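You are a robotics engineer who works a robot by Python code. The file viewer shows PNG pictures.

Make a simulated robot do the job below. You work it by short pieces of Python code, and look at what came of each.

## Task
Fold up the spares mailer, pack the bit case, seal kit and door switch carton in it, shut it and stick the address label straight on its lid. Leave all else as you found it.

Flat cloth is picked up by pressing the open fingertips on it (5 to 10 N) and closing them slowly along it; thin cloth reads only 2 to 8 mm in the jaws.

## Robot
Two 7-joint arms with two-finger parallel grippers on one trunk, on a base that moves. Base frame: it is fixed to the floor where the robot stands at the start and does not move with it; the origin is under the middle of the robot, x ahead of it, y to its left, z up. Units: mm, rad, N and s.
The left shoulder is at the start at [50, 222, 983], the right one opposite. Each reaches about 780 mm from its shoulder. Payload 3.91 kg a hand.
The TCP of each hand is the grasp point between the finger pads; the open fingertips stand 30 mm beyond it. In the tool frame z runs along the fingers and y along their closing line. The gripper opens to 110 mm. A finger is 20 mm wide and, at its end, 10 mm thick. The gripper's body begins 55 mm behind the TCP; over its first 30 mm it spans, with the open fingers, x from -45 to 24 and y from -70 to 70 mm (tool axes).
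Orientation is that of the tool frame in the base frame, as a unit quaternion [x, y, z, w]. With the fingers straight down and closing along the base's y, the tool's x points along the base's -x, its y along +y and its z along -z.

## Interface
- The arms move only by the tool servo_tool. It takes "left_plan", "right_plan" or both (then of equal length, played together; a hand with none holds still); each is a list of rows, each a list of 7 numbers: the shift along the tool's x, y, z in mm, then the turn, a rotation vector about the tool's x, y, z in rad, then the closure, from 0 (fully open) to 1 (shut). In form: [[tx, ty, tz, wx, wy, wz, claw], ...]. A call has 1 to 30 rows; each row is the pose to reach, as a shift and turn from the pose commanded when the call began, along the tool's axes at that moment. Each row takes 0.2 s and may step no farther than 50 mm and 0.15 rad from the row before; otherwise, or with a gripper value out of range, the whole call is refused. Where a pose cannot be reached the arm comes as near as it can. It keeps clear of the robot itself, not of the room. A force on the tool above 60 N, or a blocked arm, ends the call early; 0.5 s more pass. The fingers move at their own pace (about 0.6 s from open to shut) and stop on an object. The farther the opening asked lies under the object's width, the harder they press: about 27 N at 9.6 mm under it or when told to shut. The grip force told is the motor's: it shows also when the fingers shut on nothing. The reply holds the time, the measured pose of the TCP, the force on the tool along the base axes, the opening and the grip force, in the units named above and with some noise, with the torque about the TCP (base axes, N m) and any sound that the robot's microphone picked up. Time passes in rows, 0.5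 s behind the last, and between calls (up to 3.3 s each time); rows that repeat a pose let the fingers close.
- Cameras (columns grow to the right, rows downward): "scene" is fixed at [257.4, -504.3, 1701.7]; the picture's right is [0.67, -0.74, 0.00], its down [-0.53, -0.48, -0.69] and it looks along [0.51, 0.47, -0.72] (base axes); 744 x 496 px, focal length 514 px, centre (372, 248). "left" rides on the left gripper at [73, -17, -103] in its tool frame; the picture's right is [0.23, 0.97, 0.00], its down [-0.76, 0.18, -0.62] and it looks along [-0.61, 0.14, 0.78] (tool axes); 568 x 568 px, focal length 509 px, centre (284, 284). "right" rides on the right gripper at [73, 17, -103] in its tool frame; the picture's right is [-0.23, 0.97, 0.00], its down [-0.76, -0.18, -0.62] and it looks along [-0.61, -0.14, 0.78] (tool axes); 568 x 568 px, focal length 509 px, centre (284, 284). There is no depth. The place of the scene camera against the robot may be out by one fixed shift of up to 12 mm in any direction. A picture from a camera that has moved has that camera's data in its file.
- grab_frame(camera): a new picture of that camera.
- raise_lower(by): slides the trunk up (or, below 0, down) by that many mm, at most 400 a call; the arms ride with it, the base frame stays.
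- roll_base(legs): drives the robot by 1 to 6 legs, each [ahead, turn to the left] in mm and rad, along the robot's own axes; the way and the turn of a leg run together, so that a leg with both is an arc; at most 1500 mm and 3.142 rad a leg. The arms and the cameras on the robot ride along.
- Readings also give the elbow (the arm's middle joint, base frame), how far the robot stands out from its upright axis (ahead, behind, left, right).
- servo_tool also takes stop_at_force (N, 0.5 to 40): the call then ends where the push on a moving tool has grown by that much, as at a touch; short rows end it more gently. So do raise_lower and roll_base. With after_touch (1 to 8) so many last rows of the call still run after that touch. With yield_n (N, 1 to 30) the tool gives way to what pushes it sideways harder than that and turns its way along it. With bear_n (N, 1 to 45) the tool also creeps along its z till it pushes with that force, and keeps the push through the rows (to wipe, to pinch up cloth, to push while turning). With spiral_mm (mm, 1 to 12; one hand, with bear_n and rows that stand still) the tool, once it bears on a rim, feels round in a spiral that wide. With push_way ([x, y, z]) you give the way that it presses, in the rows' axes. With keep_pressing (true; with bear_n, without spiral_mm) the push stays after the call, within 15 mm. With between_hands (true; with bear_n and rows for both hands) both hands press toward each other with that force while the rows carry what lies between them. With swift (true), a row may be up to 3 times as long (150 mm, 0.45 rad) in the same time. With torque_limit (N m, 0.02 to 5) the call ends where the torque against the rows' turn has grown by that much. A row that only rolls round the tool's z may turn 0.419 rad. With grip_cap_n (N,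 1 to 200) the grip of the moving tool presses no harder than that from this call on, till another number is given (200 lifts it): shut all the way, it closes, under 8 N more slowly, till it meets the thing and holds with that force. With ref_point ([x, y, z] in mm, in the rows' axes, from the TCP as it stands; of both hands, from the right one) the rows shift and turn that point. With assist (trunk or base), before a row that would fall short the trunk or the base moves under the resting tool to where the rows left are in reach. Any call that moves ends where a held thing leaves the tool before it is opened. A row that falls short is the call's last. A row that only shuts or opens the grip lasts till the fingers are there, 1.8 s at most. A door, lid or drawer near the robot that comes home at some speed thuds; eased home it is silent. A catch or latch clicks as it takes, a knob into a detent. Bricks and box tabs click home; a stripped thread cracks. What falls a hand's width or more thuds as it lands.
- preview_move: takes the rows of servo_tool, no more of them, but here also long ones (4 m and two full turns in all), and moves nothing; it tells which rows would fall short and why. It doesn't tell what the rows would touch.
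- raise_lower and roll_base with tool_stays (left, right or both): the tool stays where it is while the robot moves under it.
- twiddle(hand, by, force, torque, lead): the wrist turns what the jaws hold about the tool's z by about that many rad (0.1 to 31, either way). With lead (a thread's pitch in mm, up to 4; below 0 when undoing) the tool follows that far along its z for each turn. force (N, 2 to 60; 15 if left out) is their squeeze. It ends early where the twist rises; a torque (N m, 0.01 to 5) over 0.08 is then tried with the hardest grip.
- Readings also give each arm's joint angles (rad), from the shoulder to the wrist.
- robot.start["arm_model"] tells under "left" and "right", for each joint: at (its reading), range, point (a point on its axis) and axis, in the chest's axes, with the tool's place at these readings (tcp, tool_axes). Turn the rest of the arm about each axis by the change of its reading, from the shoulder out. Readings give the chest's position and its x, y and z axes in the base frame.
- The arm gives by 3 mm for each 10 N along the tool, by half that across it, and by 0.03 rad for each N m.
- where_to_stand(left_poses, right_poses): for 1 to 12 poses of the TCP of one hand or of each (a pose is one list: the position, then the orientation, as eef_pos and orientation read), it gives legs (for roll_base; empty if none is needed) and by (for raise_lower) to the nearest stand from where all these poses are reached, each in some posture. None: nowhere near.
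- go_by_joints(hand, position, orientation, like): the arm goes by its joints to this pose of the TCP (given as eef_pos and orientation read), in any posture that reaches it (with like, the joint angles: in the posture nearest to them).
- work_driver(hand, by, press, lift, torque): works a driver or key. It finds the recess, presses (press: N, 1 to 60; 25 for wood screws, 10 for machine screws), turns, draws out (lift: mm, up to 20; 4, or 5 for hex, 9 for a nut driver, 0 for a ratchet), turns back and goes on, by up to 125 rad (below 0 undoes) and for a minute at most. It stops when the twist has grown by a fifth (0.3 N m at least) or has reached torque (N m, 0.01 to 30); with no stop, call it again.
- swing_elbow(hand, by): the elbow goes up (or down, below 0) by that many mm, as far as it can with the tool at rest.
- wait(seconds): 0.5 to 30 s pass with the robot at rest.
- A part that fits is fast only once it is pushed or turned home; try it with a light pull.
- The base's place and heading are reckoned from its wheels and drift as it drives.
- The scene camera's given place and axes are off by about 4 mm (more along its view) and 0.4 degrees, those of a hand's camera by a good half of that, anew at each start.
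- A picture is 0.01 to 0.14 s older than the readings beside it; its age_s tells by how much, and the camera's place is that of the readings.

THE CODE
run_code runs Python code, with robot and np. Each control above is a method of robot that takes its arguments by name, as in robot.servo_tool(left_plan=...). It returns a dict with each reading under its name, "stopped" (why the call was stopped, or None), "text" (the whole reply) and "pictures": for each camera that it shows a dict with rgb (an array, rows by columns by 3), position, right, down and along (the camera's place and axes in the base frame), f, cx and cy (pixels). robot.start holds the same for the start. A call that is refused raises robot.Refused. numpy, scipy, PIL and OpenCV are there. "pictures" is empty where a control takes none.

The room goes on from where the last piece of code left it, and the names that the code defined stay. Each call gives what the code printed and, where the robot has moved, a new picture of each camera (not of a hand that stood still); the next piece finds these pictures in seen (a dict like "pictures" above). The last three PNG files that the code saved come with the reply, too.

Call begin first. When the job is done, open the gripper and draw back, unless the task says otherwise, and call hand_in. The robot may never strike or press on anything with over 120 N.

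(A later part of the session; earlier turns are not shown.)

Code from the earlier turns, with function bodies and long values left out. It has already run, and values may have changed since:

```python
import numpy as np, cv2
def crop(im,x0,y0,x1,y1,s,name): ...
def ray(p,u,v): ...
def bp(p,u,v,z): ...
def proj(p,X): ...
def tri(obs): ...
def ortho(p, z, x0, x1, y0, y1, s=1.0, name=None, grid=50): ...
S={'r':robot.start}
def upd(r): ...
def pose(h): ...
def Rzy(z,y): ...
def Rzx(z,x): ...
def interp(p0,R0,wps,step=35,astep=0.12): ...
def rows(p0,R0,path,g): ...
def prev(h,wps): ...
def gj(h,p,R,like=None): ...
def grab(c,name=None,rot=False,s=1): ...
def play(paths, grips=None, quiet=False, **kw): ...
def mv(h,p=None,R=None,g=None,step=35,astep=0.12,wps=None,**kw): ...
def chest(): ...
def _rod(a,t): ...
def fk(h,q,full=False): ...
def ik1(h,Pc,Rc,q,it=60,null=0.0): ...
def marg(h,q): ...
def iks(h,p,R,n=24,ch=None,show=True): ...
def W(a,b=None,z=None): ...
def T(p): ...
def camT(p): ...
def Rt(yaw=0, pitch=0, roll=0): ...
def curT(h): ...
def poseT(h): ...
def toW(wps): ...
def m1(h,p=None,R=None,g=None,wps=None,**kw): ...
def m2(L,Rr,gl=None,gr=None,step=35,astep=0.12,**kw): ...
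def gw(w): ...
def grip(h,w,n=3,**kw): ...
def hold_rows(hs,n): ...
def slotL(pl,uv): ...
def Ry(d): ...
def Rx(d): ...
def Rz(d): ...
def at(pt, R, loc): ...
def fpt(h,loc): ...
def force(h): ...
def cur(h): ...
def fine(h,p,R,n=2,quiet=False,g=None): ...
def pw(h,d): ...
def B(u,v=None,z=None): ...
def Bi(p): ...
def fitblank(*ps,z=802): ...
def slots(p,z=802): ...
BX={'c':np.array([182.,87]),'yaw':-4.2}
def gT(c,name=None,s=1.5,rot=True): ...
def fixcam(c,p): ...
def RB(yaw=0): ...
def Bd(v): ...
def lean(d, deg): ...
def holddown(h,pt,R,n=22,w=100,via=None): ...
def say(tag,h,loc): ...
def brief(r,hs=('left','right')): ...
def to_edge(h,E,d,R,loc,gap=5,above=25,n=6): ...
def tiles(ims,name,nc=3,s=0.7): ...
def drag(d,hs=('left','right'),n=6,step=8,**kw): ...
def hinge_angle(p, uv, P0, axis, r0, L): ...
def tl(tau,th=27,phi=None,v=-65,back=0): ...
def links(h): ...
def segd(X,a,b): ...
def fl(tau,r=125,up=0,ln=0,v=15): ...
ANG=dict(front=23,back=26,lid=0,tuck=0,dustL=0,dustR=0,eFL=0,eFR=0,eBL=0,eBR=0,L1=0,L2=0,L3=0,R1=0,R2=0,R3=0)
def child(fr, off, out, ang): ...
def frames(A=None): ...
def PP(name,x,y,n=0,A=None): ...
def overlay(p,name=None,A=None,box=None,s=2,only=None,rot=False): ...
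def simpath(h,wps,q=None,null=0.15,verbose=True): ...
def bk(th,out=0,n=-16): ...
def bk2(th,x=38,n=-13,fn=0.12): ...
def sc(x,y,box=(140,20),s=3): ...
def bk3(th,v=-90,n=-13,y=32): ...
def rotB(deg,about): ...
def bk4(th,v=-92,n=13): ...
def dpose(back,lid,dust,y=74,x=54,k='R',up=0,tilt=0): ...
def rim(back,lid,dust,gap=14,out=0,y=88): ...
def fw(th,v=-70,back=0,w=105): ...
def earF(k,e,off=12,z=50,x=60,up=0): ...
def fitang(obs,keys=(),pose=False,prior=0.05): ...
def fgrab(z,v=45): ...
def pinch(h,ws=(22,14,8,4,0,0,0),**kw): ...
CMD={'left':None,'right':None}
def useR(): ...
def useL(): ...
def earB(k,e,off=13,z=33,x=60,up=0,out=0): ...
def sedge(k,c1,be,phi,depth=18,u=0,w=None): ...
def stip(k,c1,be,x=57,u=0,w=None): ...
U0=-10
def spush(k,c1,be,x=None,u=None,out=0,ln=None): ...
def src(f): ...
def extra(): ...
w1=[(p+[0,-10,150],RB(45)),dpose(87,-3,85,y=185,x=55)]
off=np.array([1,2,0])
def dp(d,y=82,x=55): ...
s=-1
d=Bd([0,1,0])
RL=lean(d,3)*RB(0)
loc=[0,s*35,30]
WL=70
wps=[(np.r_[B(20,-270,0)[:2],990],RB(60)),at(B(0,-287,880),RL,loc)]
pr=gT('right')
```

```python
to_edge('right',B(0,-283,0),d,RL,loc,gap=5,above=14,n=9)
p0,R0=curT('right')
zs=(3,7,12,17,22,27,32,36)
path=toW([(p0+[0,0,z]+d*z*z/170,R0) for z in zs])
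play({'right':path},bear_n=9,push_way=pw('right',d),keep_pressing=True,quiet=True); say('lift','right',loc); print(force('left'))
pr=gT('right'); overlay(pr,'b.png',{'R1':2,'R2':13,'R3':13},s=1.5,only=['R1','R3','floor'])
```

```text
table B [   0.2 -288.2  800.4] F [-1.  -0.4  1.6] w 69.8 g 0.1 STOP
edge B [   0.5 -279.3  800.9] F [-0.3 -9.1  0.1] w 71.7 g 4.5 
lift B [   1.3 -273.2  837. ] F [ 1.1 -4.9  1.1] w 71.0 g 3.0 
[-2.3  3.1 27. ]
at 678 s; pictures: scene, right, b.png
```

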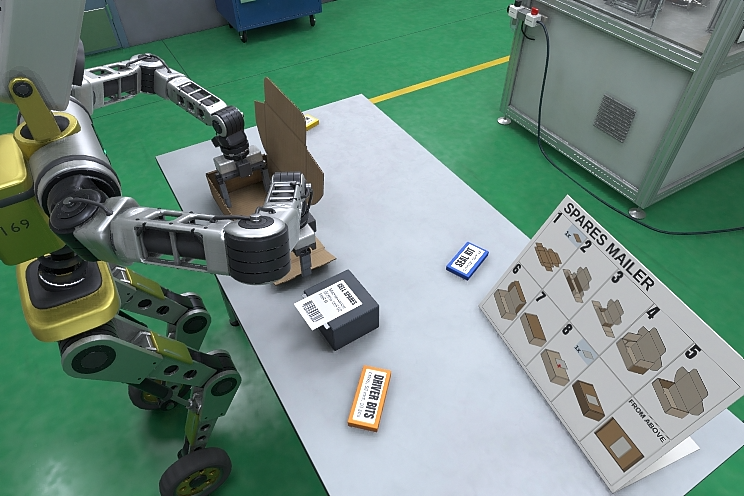

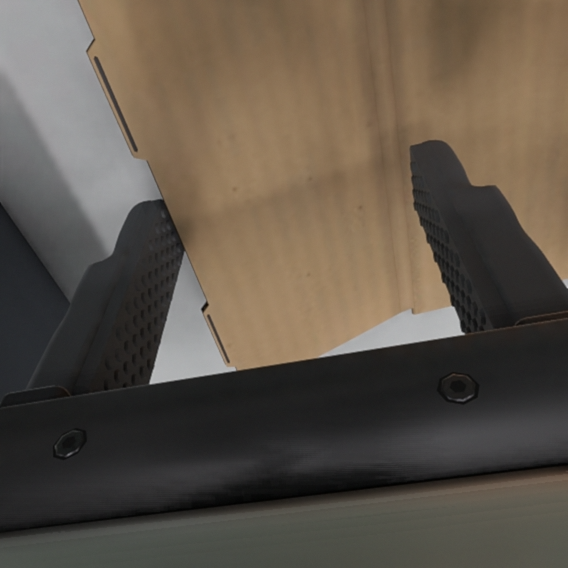

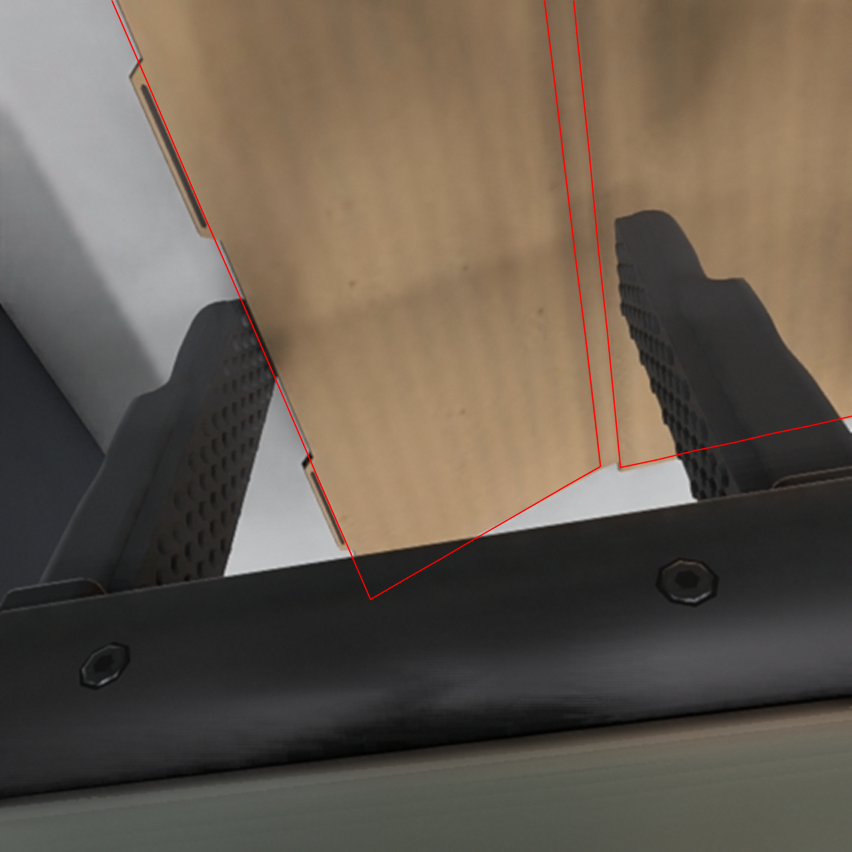

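```python
CMD['right']=None
for a in [(2,30,3,6),(2,37,6,12),(3,42,14,17),(6,42,25,18)]:
    m1('right',*sedge('R',*a),step=6,astep=0.08,quiet=True); say(str(a),'right',loc)
pr=gT('right'); overlay(pr,'a.png',{'R1':6,'R2':21,'R3':21},s=1.2,only=['R1','R3','floor'])
for c in (10,20,32,45):
    m1('right',*sedge('R',c,40,25),step=10,astep=0.08,quiet=True); say(str(c),'right',loc)
pr=gT('right'); overlay(pr,'b.png',{'R1':45,'R2':20,'R3':20},s=1.2,only=['R1','R3','floor','eFR','eBR','dustR'])
```

```text
(2, 30, 3, 6) B [   0.1 -272.3  838.4] F [ 0.7 -5.8  1.1] w 71.0 g 2.8 
(2, 37, 6, 12) B [  -0.2 -268.   841.2] F [-1.7 -7.6  3.1] w 71.5 g 3.9 
(3, 42, 14, 17) B [  -0.4 -257.9  843.6] F [-0.5 -3.5  1.7] w 70.8 g 1.9 
(6, 42, 25, 18) B [  -0.9 -250.5  852.4] F [-0.  -0.5  0. ] w 70.4 g 0.2 
10 B [  -0.3 -246.7  858.8] F [-1.1 -0.6 -0.5] w 70.4 g 0.9 
20 B [  -2.1 -232.4  881.5] F [ 0.5 -2.1 -0.4] w 70.4 g 1.0 
32 B [  -0.1 -209.6  903.2] F [ 0.1 -1.3 -0.9] w 70.4 g 1.1 
45 B [  -0.2 -182.   920.9] F [-0.4 -1.7  0.1] w 70.4 g 0.0
at 685 s; pictures: scene, right, a.png, b.png
```

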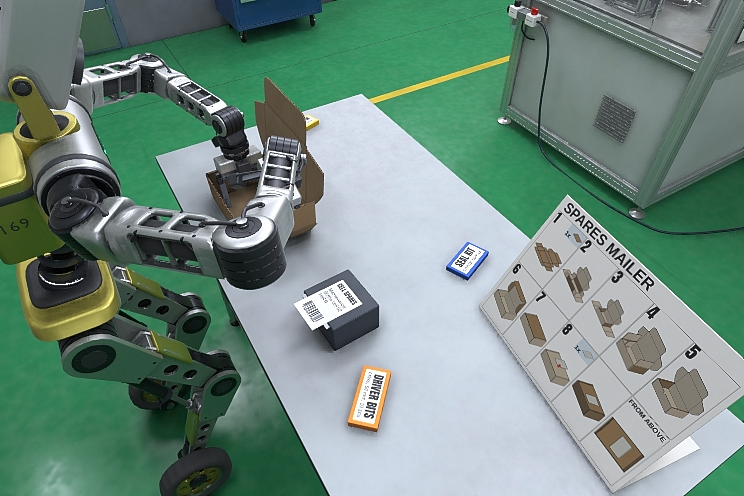

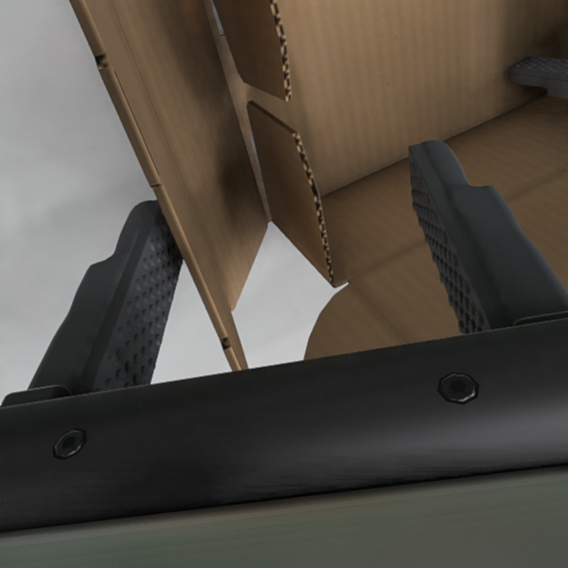

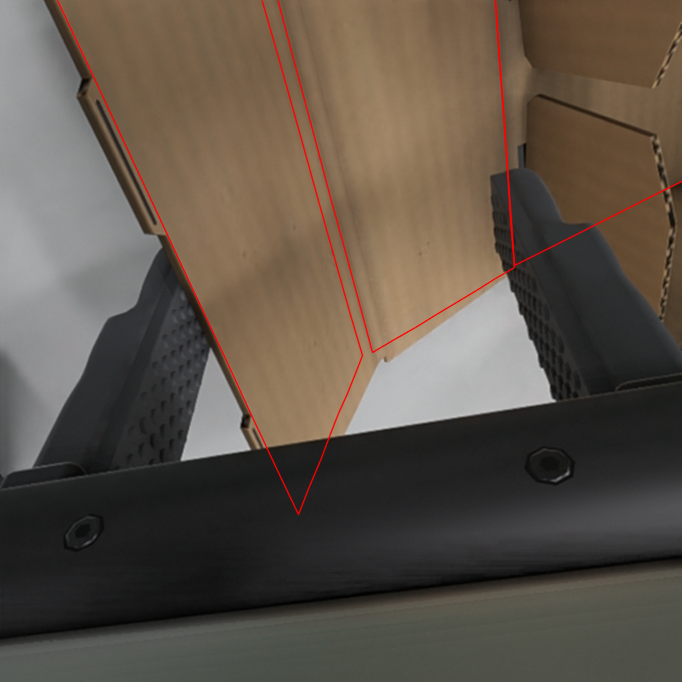

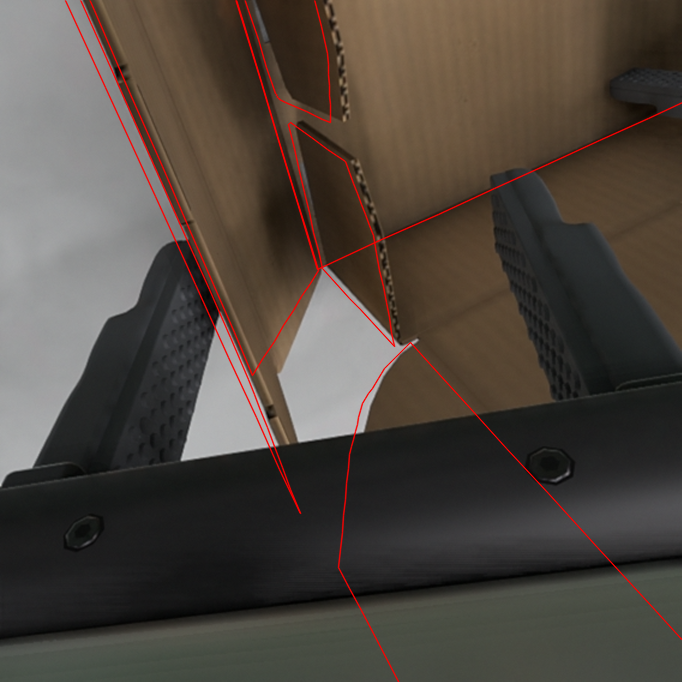

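```python
for c,b in ((52,40),(60,40),(68,40),(74,40)):
    m1('right',*stip('R',c,b),step=8,astep=0.1,quiet=True); say(str(c),'right',loc)
pr=gT('right'); overlay(pr,'a.png',{'R1':74,'R2':20,'R3':20},s=1.2,only=['R1','R3','floor','eFR','eBR','dustR'])
# release: go back along the same way, then up
m1('right',wps=[stip('R',60,36),stip('R',50,26),stip('R',42,16)],step=10,quiet=True); say('back','right',loc)
p,R=curT('right')
m1('right',p+[0,-8,60],R,step=15,quiet=True); say('up','right',loc)
pr=gT('right'); overlay(pr,'b.png',{'R1':45,'R2':8,'R3':8},s=1.2,only=['R1','R3','floor','eFR','eBR','dustR'])
```

```text
52 B [  -1.9 -173.1  925.6] F [ 0.1 -1.3  0.2] w 70.4 g 0.1 
60 B [  -1.2 -155.9  932.3] F [-0.  -1.3  0.3] w 70.4 g 0.5 
68 B [  -0.9 -137.5  935.6] F [-1.8 -0.5  0.5] w 70.4 g 0.5 
74 B [  -0.  -123.5  934.8] F [ 0.2 -1.3 -0.5] w 70.4 g 0.4 
back B [   0.5 -217.   905.9] F [ 0.3 -0.   0.5] w 69.9 g 0.1 
up B [  -1.1 -227.5  964.2] F [ 0.6 -0.2 -0.8] w 69.9 g 0.0
at 693 s; pictures: scene, right, a.png, b.png
```

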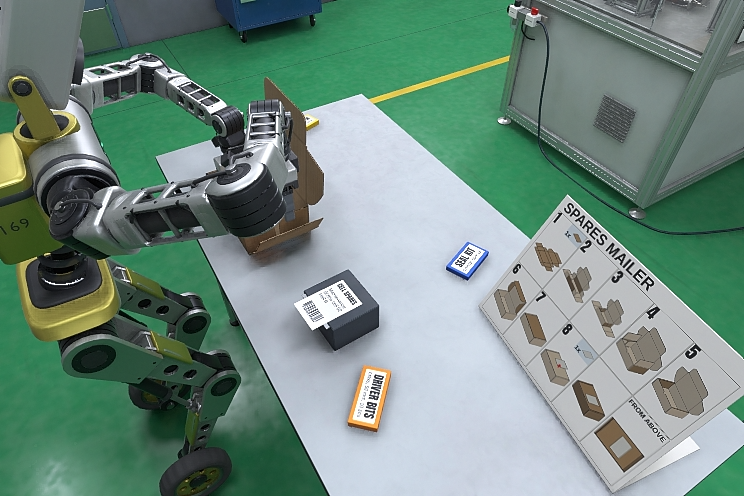

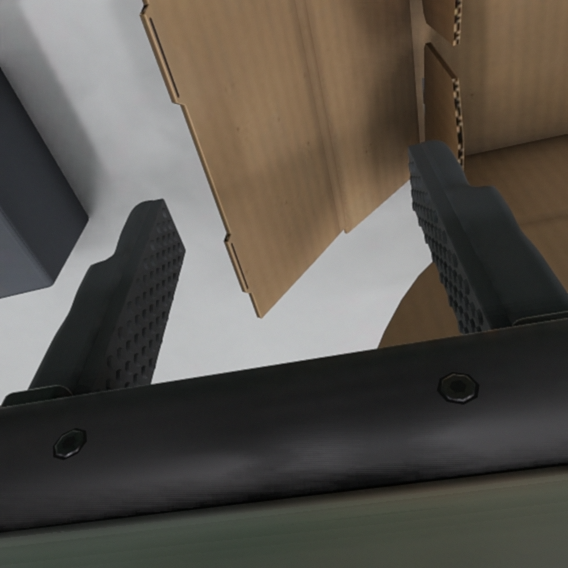

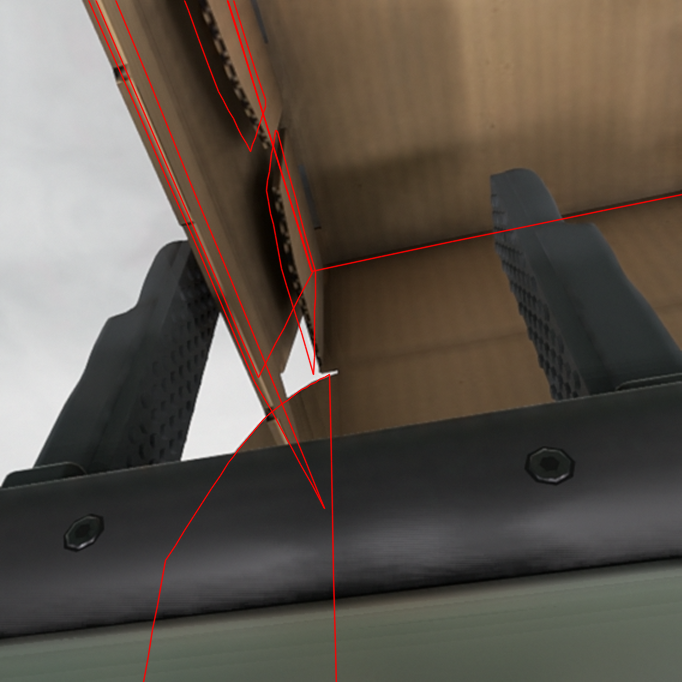

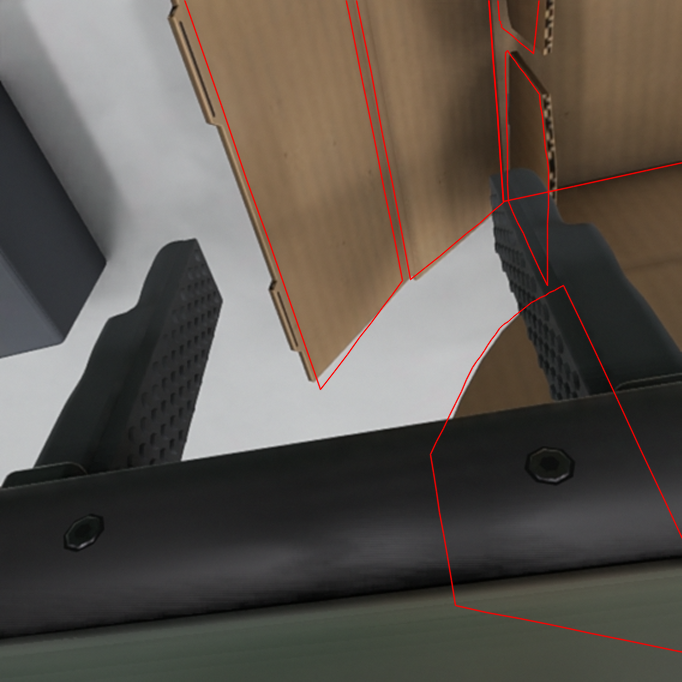

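```python
pa,Ra=spush('R',46,13,out=22)
p,R=curT('right')
wps=[(p+[-5,-50,10],RB(45)),(pa+[0,-10,50],Ra),(pa,Ra)]
simpath('right',wps+[spush('R',*a) for a in ((46,13),(60,30),(75,55),(88,90),(90,130),(90,160))])
m1('right',wps=wps,g=gw(60),step=20)
for a in ((46,13),(52,22),(60,32),(68,42),(76,52),(83,62),(87,75)):
    m1('right',*spush('R',*a),step=8,astep=0.1,quiet=True); say(str(a),'right',[-10,0,30])
    if np.linalg.norm(force('right'))>9: break
pr=gT('right'); overlay(pr,'b.png',{'R1':a[0],'R2':a[1]/2,'R3':a[1]/2},s=1.2,only=['R1','R3','floor','eFR','eBR','dustR'])
```

```text
sim right err 0.0 margin 0.40 [1.58, 0.33, -1.9, 1.83, 1.49, -1.37, -0.06] elbowB [ -45.5 -331.  1131.2]
right p [ 153.1 -174.7  932.2] tipB [ -11.3 -244.7  905.3] z [-0.0, 0.44, -0.9] y [-1.0, -0.0, 0.0] F [-0.1  1.   0.6] w 60.4 g 0.1 q [1.7, 1.3, -1.8, 2.1, 1.9, -1.1, -0.9]
(46, 13) B [ -12.8 -213.   910.3] F [-0.6 -0.4 -0.7] w 60.4 g 0.0 
(52, 22) B [ -12.1 -193.5  922.9] F [-0.8  0.2  0.1] w 60.4 g 0.1 
(60, 32) B [  -9.8 -163.5  933. ] F [-0.  -0.3 -0.4] w 60.4 g 0.1 
(68, 42) B [  -9.9 -133.6  937.1] F [-0.3 -2.   0.5] w 60.4 g 0.1 
(76, 52) B [ -10.  -106.1  931.5] F [0.6 0.4 0.3] w 60.4 g 0.1 
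(83, 62) B [-10.2 -82.3 921.5] F [-0.8 -2.3 -0.3] w 60.4 g 0.0 
(87, 75) B [-10.1 -61.  908.3] F [ 0.5 -0.4  1.8] w 60.4 g 0.1
at 706 s; pictures: scene, right, b.png
```

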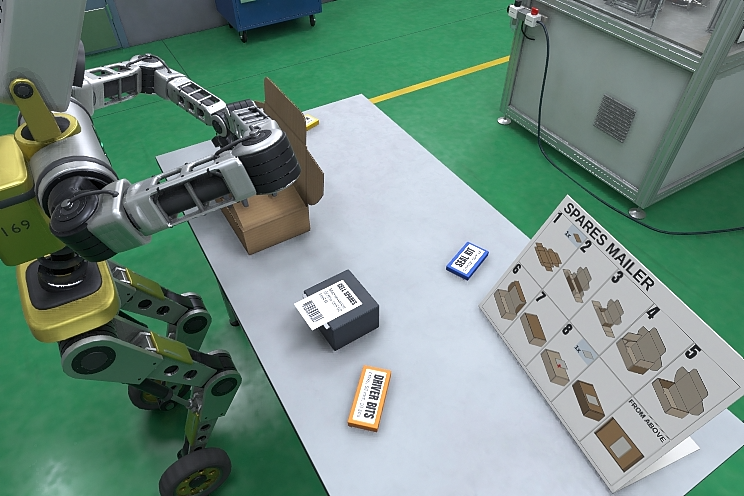

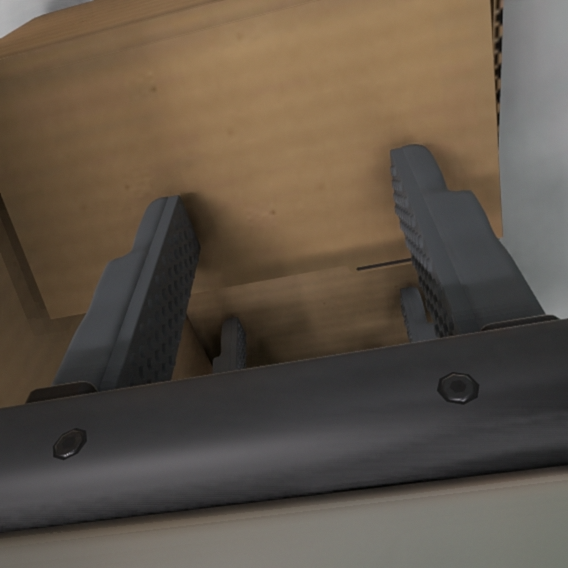

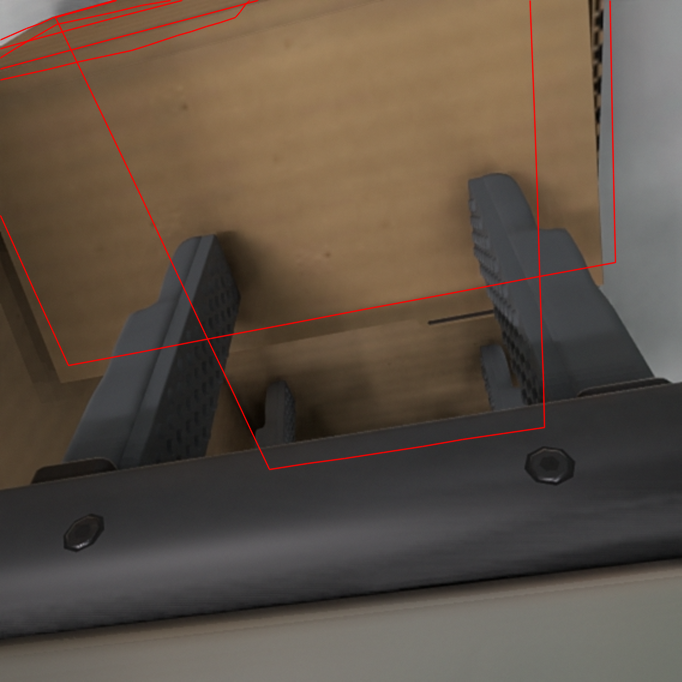

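```python
for a in ((90,85),(90,95),(90,107),(90,120),(90,135),(90,148),(90,157)):
    m1('right',*spush('R',*a),step=6,astep=0.1,quiet=True); say(str(a),'right',[10,0,30])
    if np.linalg.norm(force('right'))>9: break
print(force('left'),Bi(fpt('left',[0,0,30])))
pr=gT('right'); overlay(pr,'b.png',{'R1':a[0],'R2':a[1]/2,'R3':a[1]/2},s=1.2,only=['R1','R3','floor','front','back'])
```

```text
(90, 85) B [ -9.7 -69.7 893.1] F [-0.  -1.3  0.9] w 60.4 g 0.2 
(90, 95) B [-10.7 -68.1 882.4] F [ 1.6 -0.7  1.9] w 59.8 g 0.0 
(90, 107) B [-10.6 -65.9 869.9] F [-1.2 -0.5  1.3] w 59.9 g 0.0 
(90, 120) B [-10.  -65.3 855. ] F [-0.1 -0.9  1.7] w 59.9 g 0.1 
(90, 135) B [-11.1 -73.6 841.6] F [-0.3  1.3  2.3] w 59.9 g 0.1 
(90, 148) B [-11.7 -83.2 830.5] F [-0.5  1.2  1.4] w 59.9 g 0.1 
(90, 157) B [ -9.9 -90.9 824.6] F [-0.3  3.   0.1] w 59.9 g 0.0 
[-0.9  3.1 28.3] [  0.7  66.9 804.3]
at 712 s; pictures: scene, right, b.png
```

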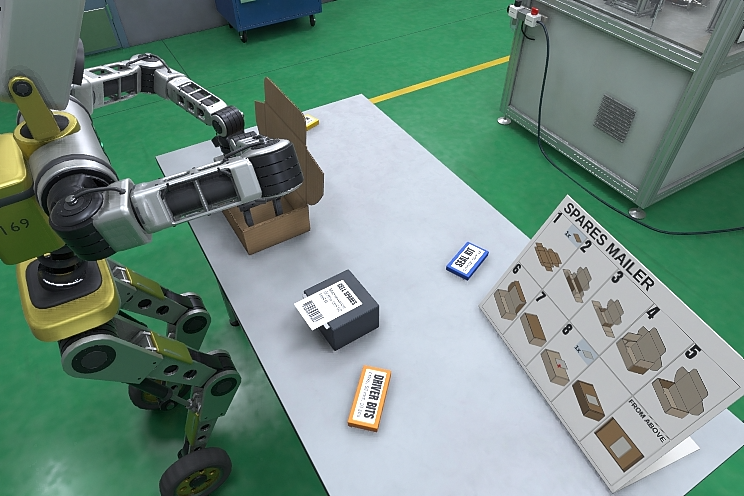

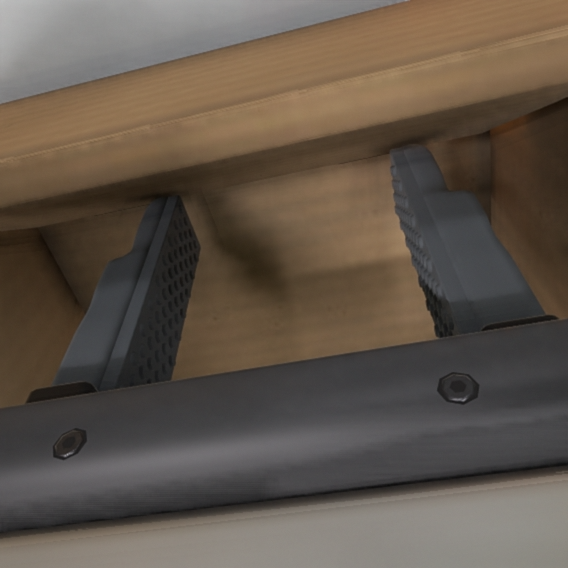

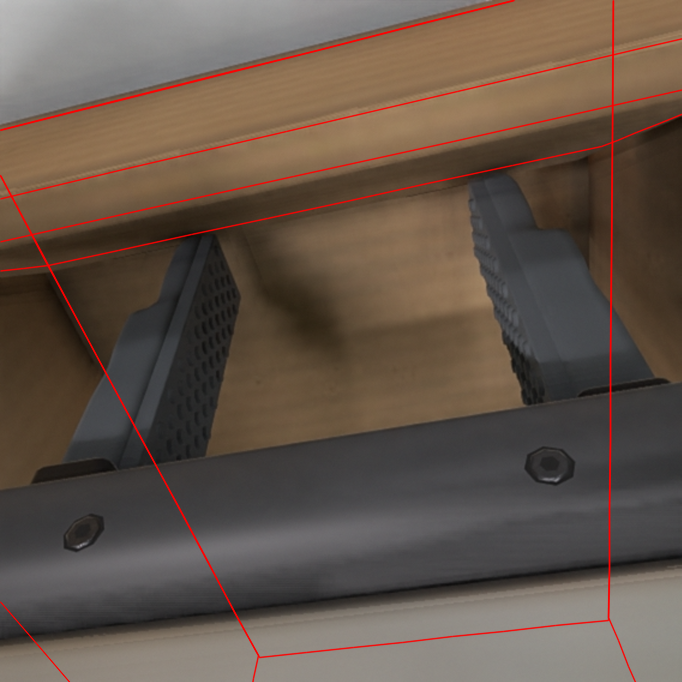

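```python
R=lean(Bd([0,-1,0]),9)*RB(90); loc=[10,0,30]
m1('right',wps=[at(B(U0,-90,820),R,loc),at(B(U0,-88,809),R,loc)],step=4,quiet=True); say('off','right',loc)
CMD['left']=None
play(hold_rows(('left',),6),bear_n=38,keep_pressing=True,push_way=pw('left',[0,0,-1]))
for v in (94,98,102,106,110,114,118,121,124,126,128,130):
    m1('right',*at(B(U0,-v,809+(v-94)*0.06),R,loc),step=3,quiet=True); say(f'v{v}','right',loc); print('   ',extra(),force('left'),Bi(fpt('left',[0,0,30])))
    if abs(force('right')[1])>22 or extra(): break
```

```text
off B [-10.8 -85.9 810.8] F [-0.   1.1  0.1] w 59.9 g 0.0 
left p [164.1 154.4 833.9] tipB [  0.7  66.8 804.2] z [-0.0, -0.14, -0.99] y [1.0, 0.0, -0.0] F [-4.2  4.1 36.2] w 99.9 g 0.1 q [1.2, 0.7, -1.6, 1.9, 1.3, -1.3, -0.3]
v94 B [-10.5 -91.4 812.1] F [-0.3  1.8 -0.2] w 59.9 g 0.1 
    [] [-4.2  4.5 39.4] [  0.7  66.8 804.2]
v98 B [-11.  -95.1 813.8] F [-0.1  6.4  1.5] w 59.9 g 0.1 
    [] [-3.   4.7 37.9] [  0.7  66.8 804.2]
v102 B [-10.  -96.  813.9] F [-0.6  9.5  2.8] w 59.9 g 0.0 
    [] [-4.   3.8 37.7] [  0.8  66.8 804.2]
v106 B [ -9.9 -96.3 815.6] F [-0.7 15.9  6. ] w 59.9 g 0.1 
    [] [-2.9  0.5 37.6] [  0.8  67.  803.1]
right p [155.8  -3.3 844.6] tipB [ -7.9 -89.9 814.8] z [0.01, -0.11, -0.99] y [-1.0, -0.0, -0.01] F [ 0.   0.5 -0.1] w 59.9 g 0.1 q [1.7, 0.3, -2.1, 1.8, 1.6, -1.2, -0.1]
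['stops so far: 1, the hardest at 78 N', 'stopped in row 2 (left hand): the force on the tool passed its limit at 78 N (the readings are from after the stop); the commanded pose is now the measured one']
v110 B [ -7.9 -99.9 815.9] F [ 0.   0.5 -0.1] w 59.9 g 0.1 STOP
    ['stops so far: 1, the hardest at 78 N', 'stopped in row 2 (left hand): the force on the tool passed its limit at 78 N (the readings are from after the stop); the commanded pose is now the measured one'] [ 0.4 -0.1  2.2] [  2.2  65.5 805.1]
at 719 s; hardest force stop 78 N; pictures: scene, right, left
```

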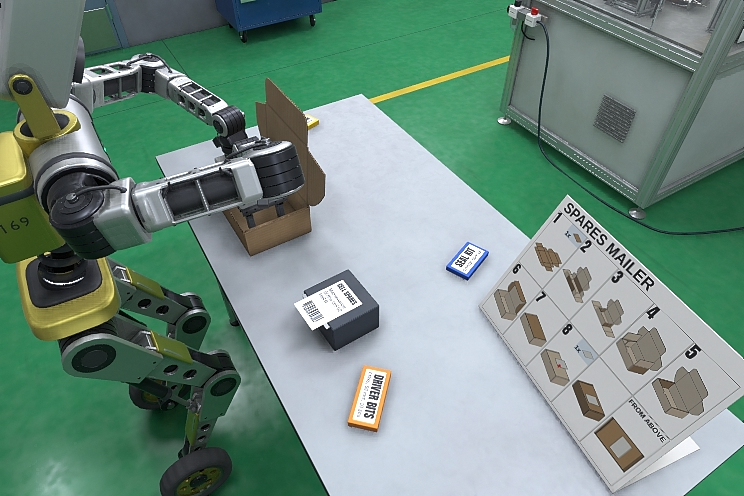

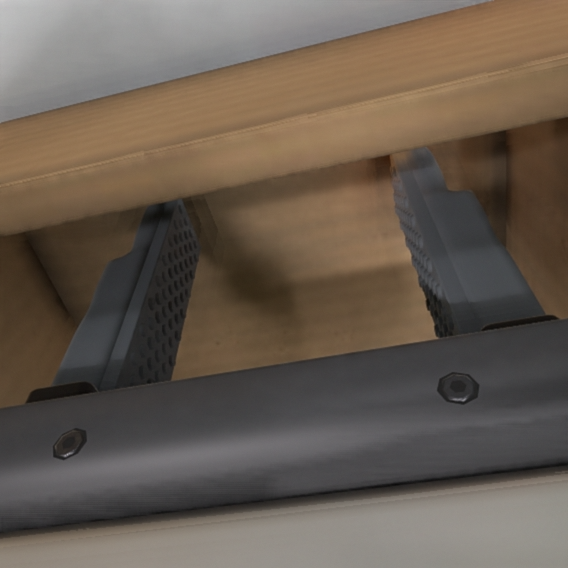

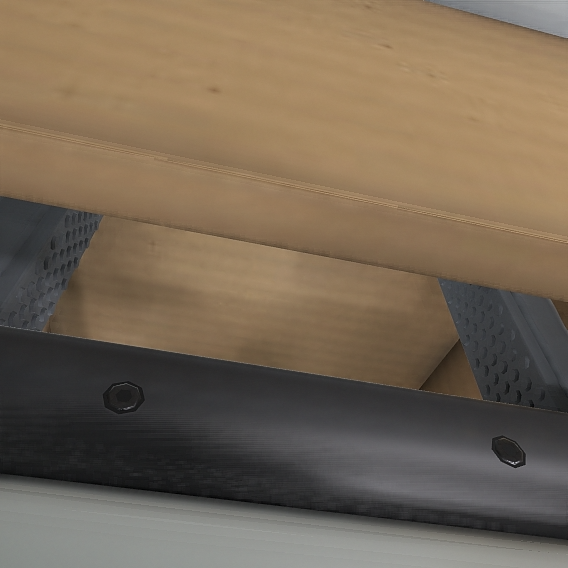

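```python
print(S['r']['text'])
pr=gT('right'); overlay(pr,'a.png',{'R1':90,'R2':80,'R3':82},s=1.3,only=['R1','R3','floor','front','back'])
useL(); pl=gT('left'); overlay(pl,'b.png',s=1.3,only=['L1','L3','floor','front','back']); useR()
ps=gT('scene'); overlay(ps,'c.png',{'R1':90,'R2':80,'R3':82},box=(170,60,370,280),s=5,only=['floor','R1','front','lid','tuck','dustR'])
```

```text
t: 718.9
left_eef_pos: [823.2, 443.1, 834.8]
left_orientation: [0.801, 0.595, -0.06, 0.044]
left_contact_force: [0.4, -0.2, 2.2]
left_wrist_torque: [-0.03, 0.1, 0.04]
left_width: 99.8
left_finger_force: 0.1
left_joint angles: [1.241, 0.681, -1.564, 1.92, 1.309, -1.328, -0.33]
left_elbow: [804.4, 756.1, 1057.0]
right_eef_pos: [768.0, 296.3, 844.6]
right_orientation: [-0.595, 0.801, -0.036, -0.044]
right_contact_force: [0.2, 0.5, -0.1]
right_wrist_torque: [0.04, -0.03, -0.05]
right_width: 59.9
right_finger_force: 0.1
right_joint angles: [1.705, 0.288, -2.068, 1.829, 1.574, -1.21, -0.054]
right_elbow: [665.3, 83.8, 1165.0]
right joints allow a turn about the tool's z of: [2.967, -2.793]
trunk travel left (down, up): [-378.0, 104.0]
robot x, y, heading: [423.6, 457.8, -0.282]
stands out: [452.0, 293.0, 452.0, 353.0]
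chest position: [423.5, 457.3, 1135.7]
chest axes: [[0.9589, -0.2836, 0.0005], [0.2836, 0.9589, 0.0], [-0.0004, 0.0002, 1.0]]
stops so far: 1, the hardest at 78 N
stopped in row 2 (left hand): the force on the tool passed its limit at 78 N (the readings are from after the stop); the commanded pose is now the measured one
at 719 s; pictures: a.png, b.png, c.png
```

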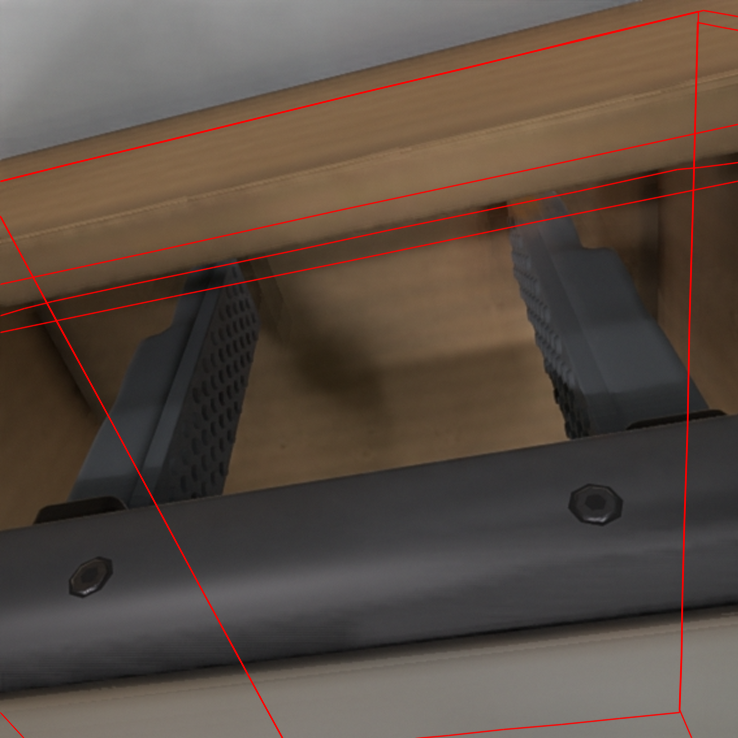

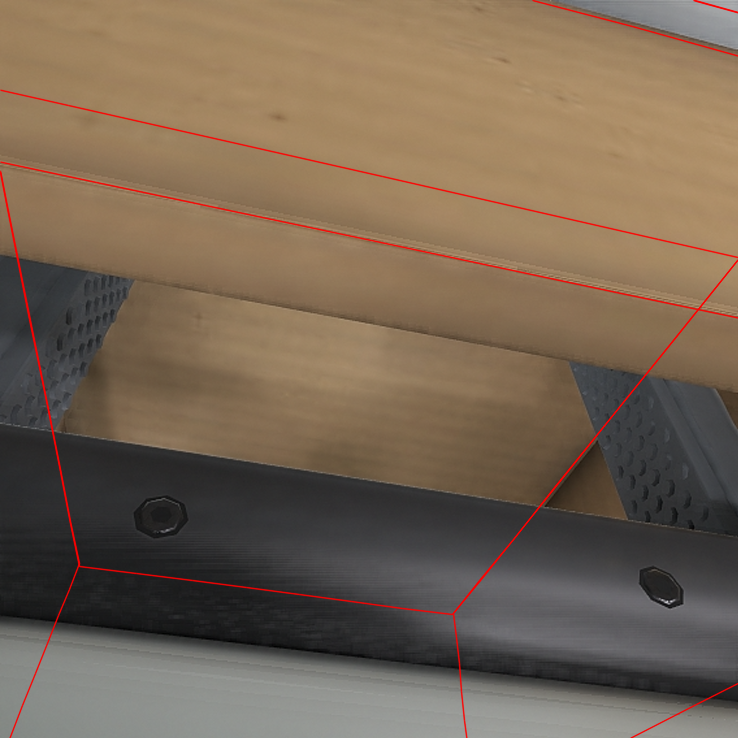

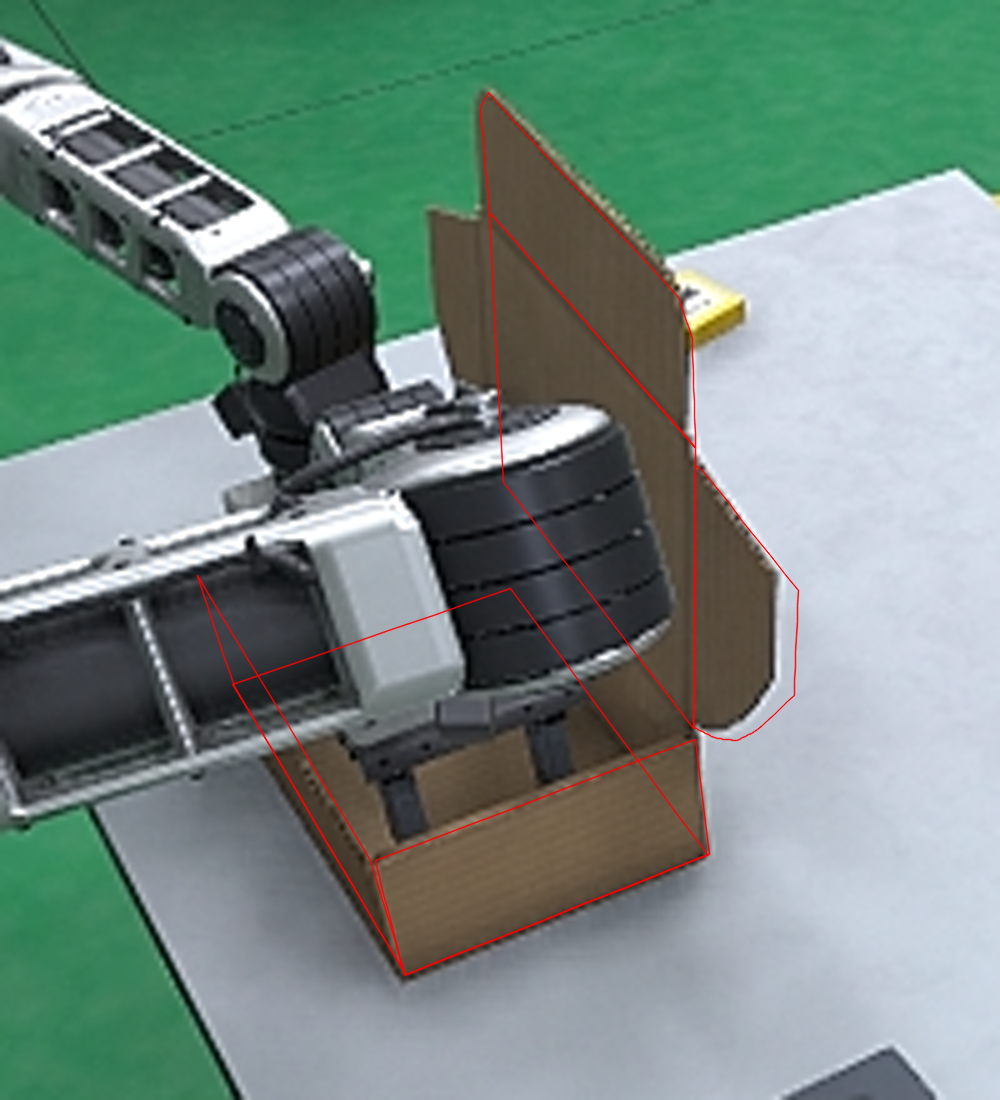

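```python
BX['c']=BX['c']+[0,-4.5]
useL(); CMD['left']=None; CMD['right']=None
RLf=lean(Bd([0,1,0]),9)*RB(-90); loc=[10,0,30]
p,R=curT('left')
m1('left',wps=[(p+[0,0,9],R),at(B(-5,108,812),RLf,loc)],g=gw(80),step=10,astep=0.08,quiet=True); say('near','left',loc)
m1('left',*at(B(-5,124,812),RLf,loc),step=2,quiet=True,stop_at_force=3); say('touch','left',loc)
useR(); say('r','right',loc)
```

```text
near B [ -3.7 107.7 812.2] F [ 0.  -1.  -0.7] w 79.6 g 0.2 
left p [159.6 187.7 839.8] tipB [ -5.8 107.6 810.2] z [-0.0, 0.16, -0.99] y [1.0, 0.01, -0.0] F [ 0.1 -0.5 -0.1] w 79.6 g 0.1 q [1.3, 0.6, -1.6, 1.9, 1.3, -1.6, -0.2]
['stops so far: 1, the hardest at 78 N', "stopped in row 7 (left hand): the force on the tool changed by as much as was asked; the commanded pose now lies on the row's line, as far along as the tool got"]
touch B [ -5.8 117.5 811.7] F [ 0.1 -0.5 -0.1] w 79.6 g 0.1 STOP
r B [ -7.7 -94.4 815.8] F [-0.9  1.6  0.5] w 59.9 g 0.0 STOP
at 722 s; pictures: scene, left
```

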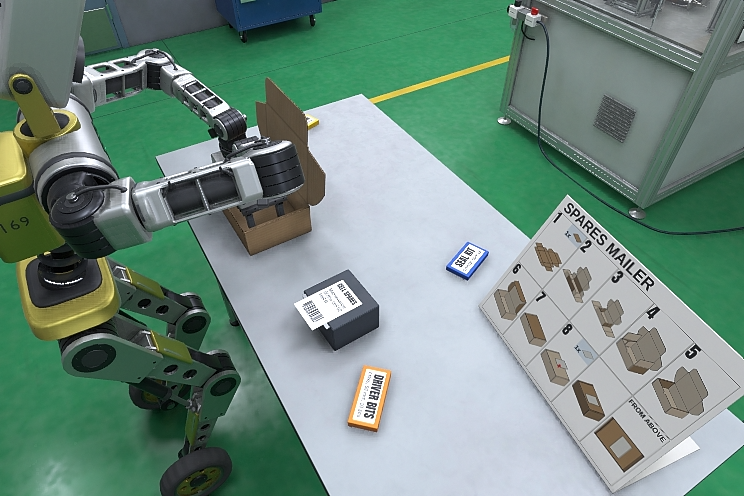

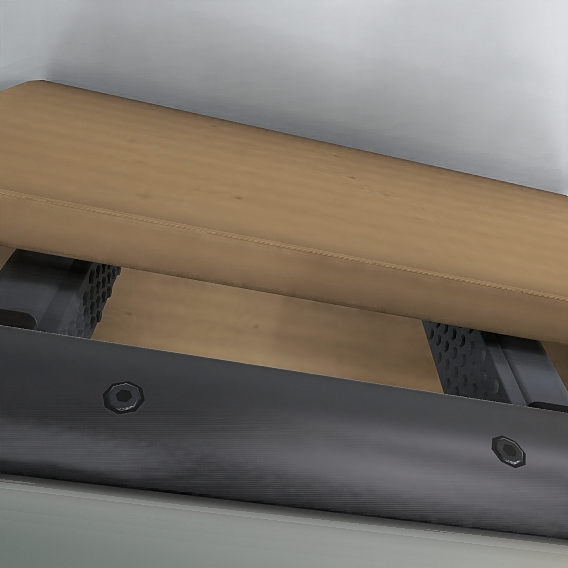

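```python
def extra():
    return [l[:200] for l in S['r']['text'].split('\n') if not any(l.startswith(k) for k in ('t:','left_','right_','trunk travel','robot x','stands out','chest','left joints allow','right joints allow','stops so far'))]
R=lean(Bd([0,-1,0]),9)*RB(90)
m1('right',*at(B(-7,-91,809),R,loc),step=3,quiet=True); say('low','right',loc)
for v in (97,102,107,111,115,119,123,126,129,132,134,136):
    m1('right',*at(B(-7,-v,809+(v-94)*0.05),R,loc),step=3,quiet=True); say(f'v{v}','right',loc)
    useL(); lv=Bi(fpt('left',loc)); useR(); gap=lv[1]-Bi(fpt('right',loc))[1]
    print('   ',extra(),force('left'),lv,'gap %.1f'%gap)
    if abs(force('right')[1])>23 or extra(): break
```

```text
low B [ -7.5 -92.5 808.2] F [-0.3  1.5  0.4] w 59.9 g 0.1 
v97 B [ -9.2 -93.9 810.1] F [-1.1  6.8  2.2] w 59.9 g 0.0 
    [] [-0.2 -4.7 -0.2] [ -4.7 115.1 811.1] gap 209.0
v102 B [ -9.4 -96.6 811.6] F [-0.5 11.7  2.9] w 59.9 g 0.1 
    [] [ 0.6 -9.3  0.4] [ -5.4 113.5 810.9] gap 210.1
v107 B [ -9.  -99.3 812.3] F [ 0.7 13.8  4.5] w 59.9 g 0.1 
    [] [  0.7 -12.3   0.4] [ -5.3 111.7 812.5] gap 211.0
v111 B [  -8.8 -103.8  813. ] F [ 0.1 15.3  3.7] w 59.9 g 0.0 
    [] [  0.5 -14.2   0.2] [ -5.8 110.9 811.8] gap 214.8
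v115 B [  -9.  -106.7  813.5] F [-0.3 16.6  4.5] w 59.9 g 0.0 
    [] [ -0.9 -15.3  -0.8] [ -5.8 110.4 811.9] gap 217.1
v119 B [  -9.6 -110.1  814.4] F [-0.5 17.8  4.2] w 59.9 g 0.0 
    [] [  1.2 -16.8   0.4] [ -5.6 110.5 812.5] gap 220.6
v123 B [  -8.9 -112.9  813.1] F [ 0.3 17.8  3.4] w 59.9 g 0.1 
    [] [  0.7 -17.3   0. ] [ -5.8 109.8 812.4] gap 222.7
v126 B [  -8.  -119.7  813.2] F [-0.  13.7  1.7] w 59.9 g 0.0 
    [] [  0.3 -15.7   0.7] [ -5.8 110.5 812.2] gap 230.2
v129 B [  -9.2 -122.   813.2] F [-0.4 14.9 -0.6] w 59.9 g 0.0 
    [] [  0.6 -15.6  -0.3] [ -5.6 110.8 812.3] gap 232.7
v132 B [  -9.3 -123.   813.9] F [-0.6 19.5 -0.1] w 59.9 g 0.1 
    [] [  1.  -19.   -0.5] [ -5.  109.  811.1] gap 232.0
v134 B [  -8.8 -125.   811.6] F [-1.3 20.9  0.1] w 59.9 g 0.3 
    [] [  0.2 -20.9  -1. ] [ -5.2 108.  811. ] gap 233.0
v136 B [  -9.7 -126.1  811.8] F [-0.  22.4 -1. ] w 59.9 g 0.0 
    [] [ -0.1 -23.   -0.4] [ -5.5 106.  812.2] gap 232.1
at 733 s; pictures: scene, right, left
```

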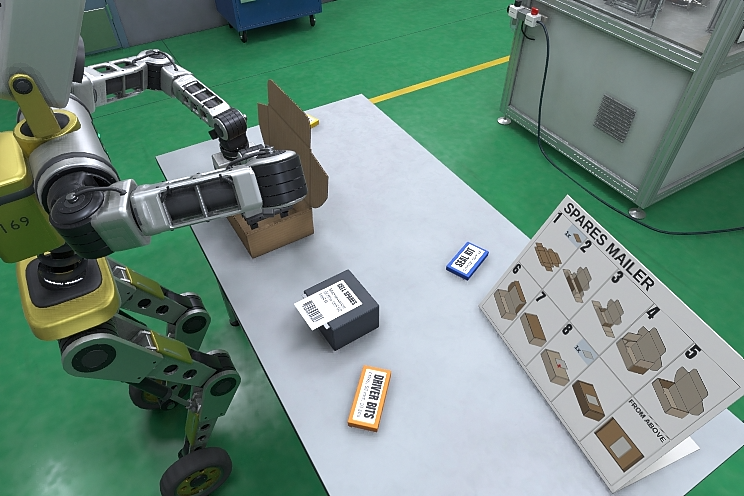

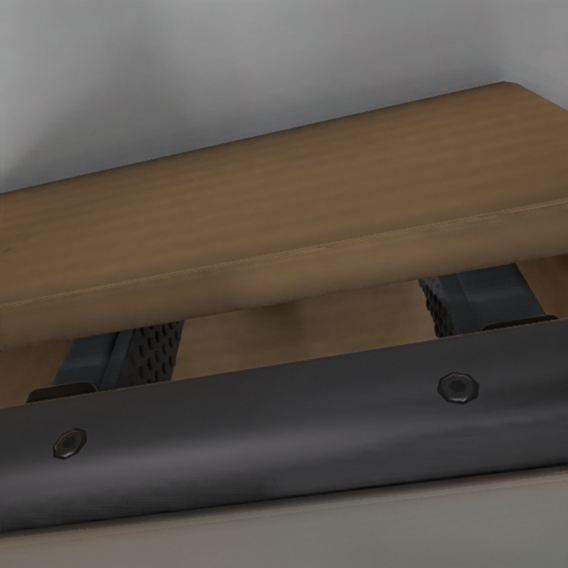

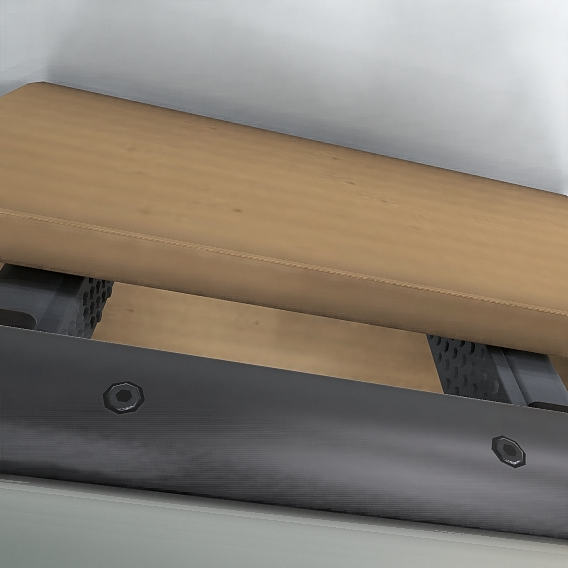

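```python
for v in (130,125,120,116,112,107,98,85):
    m1('right',*at(B(-7,-v,811),R,loc),step=3,quiet=True); say(f'v{v}','right',loc)
    useL(); lv=Bi(fpt('left',loc)); useR(); gap=lv[1]-Bi(fpt('right',loc))[1]
    print('   ',extra(),force('left'),lv,'gap %.1f'%gap)
pr=gT('right'); overlay(pr,'a.png',{'R1':90,'R2':90,'R3':90},s=1.3,only=['R1','R3','floor','front','back'])
```

```text
v130 B [  -9.9 -123.3  812.3] F [ 0.4 17.9  0. ] w 59.9 g 0.0 
    [] [ -0.6 -17.2   0.2] [ -5.3 108.9 811.2] gap 232.1
v125 B [  -8.5 -119.7  812.8] F [-0.7 12.  -0.6] w 59.9 g 0.1 
    [] [  0.3 -12.2   0.3] [ -4.8 111.8 811. ] gap 231.5
v120 B [  -9.7 -117.1  811.8] F [0.  8.2 0.8] w 59.9 g 0.0 
    [] [-0.4 -7.2  0.3] [ -4.9 113.4 810.5] gap 230.5
v116 B [  -9.1 -116.   812.9] F [-0.7  4.8 -0.2] w 59.9 g 0.1 
    ['heard: click, click'] [-0.6 -3.4  0.4] [ -4.9 115.8 810.4] gap 231.8
v112 B [  -9.1 -112.5  811.4] F [-0.1 -0.2 -0.4] w 59.9 g 0.1 
    [] [ 0.6 -0.5 -1. ] [ -5.5 117.8 810.5] gap 230.2
v107 B [  -9.4 -106.7  811.3] F [ 0.1 -0.7 -0.2] w 59.9 g 0.1 
    [] [ 0.4 -0.6  0.5] [ -5.4 117.7 810.6] gap 224.4
v98 B [ -7.9 -98.1 812.3] F [0.  0.5 0.5] w 59.9 g 0.1 
    [] [ 0.5 -0.2 -0.1] [ -5.4 117.5 810.6] gap 215.5
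v85 B [ -9.  -86.1 811.1] F [-0.7 -0.9  0.1] w 59.9 g 0.0 
    [] [ 0.4 -1.2 -0.5] [ -5.4 117.6 810.6] gap 203.7
at 740 s; pictures: scene, right, left, a.png
```

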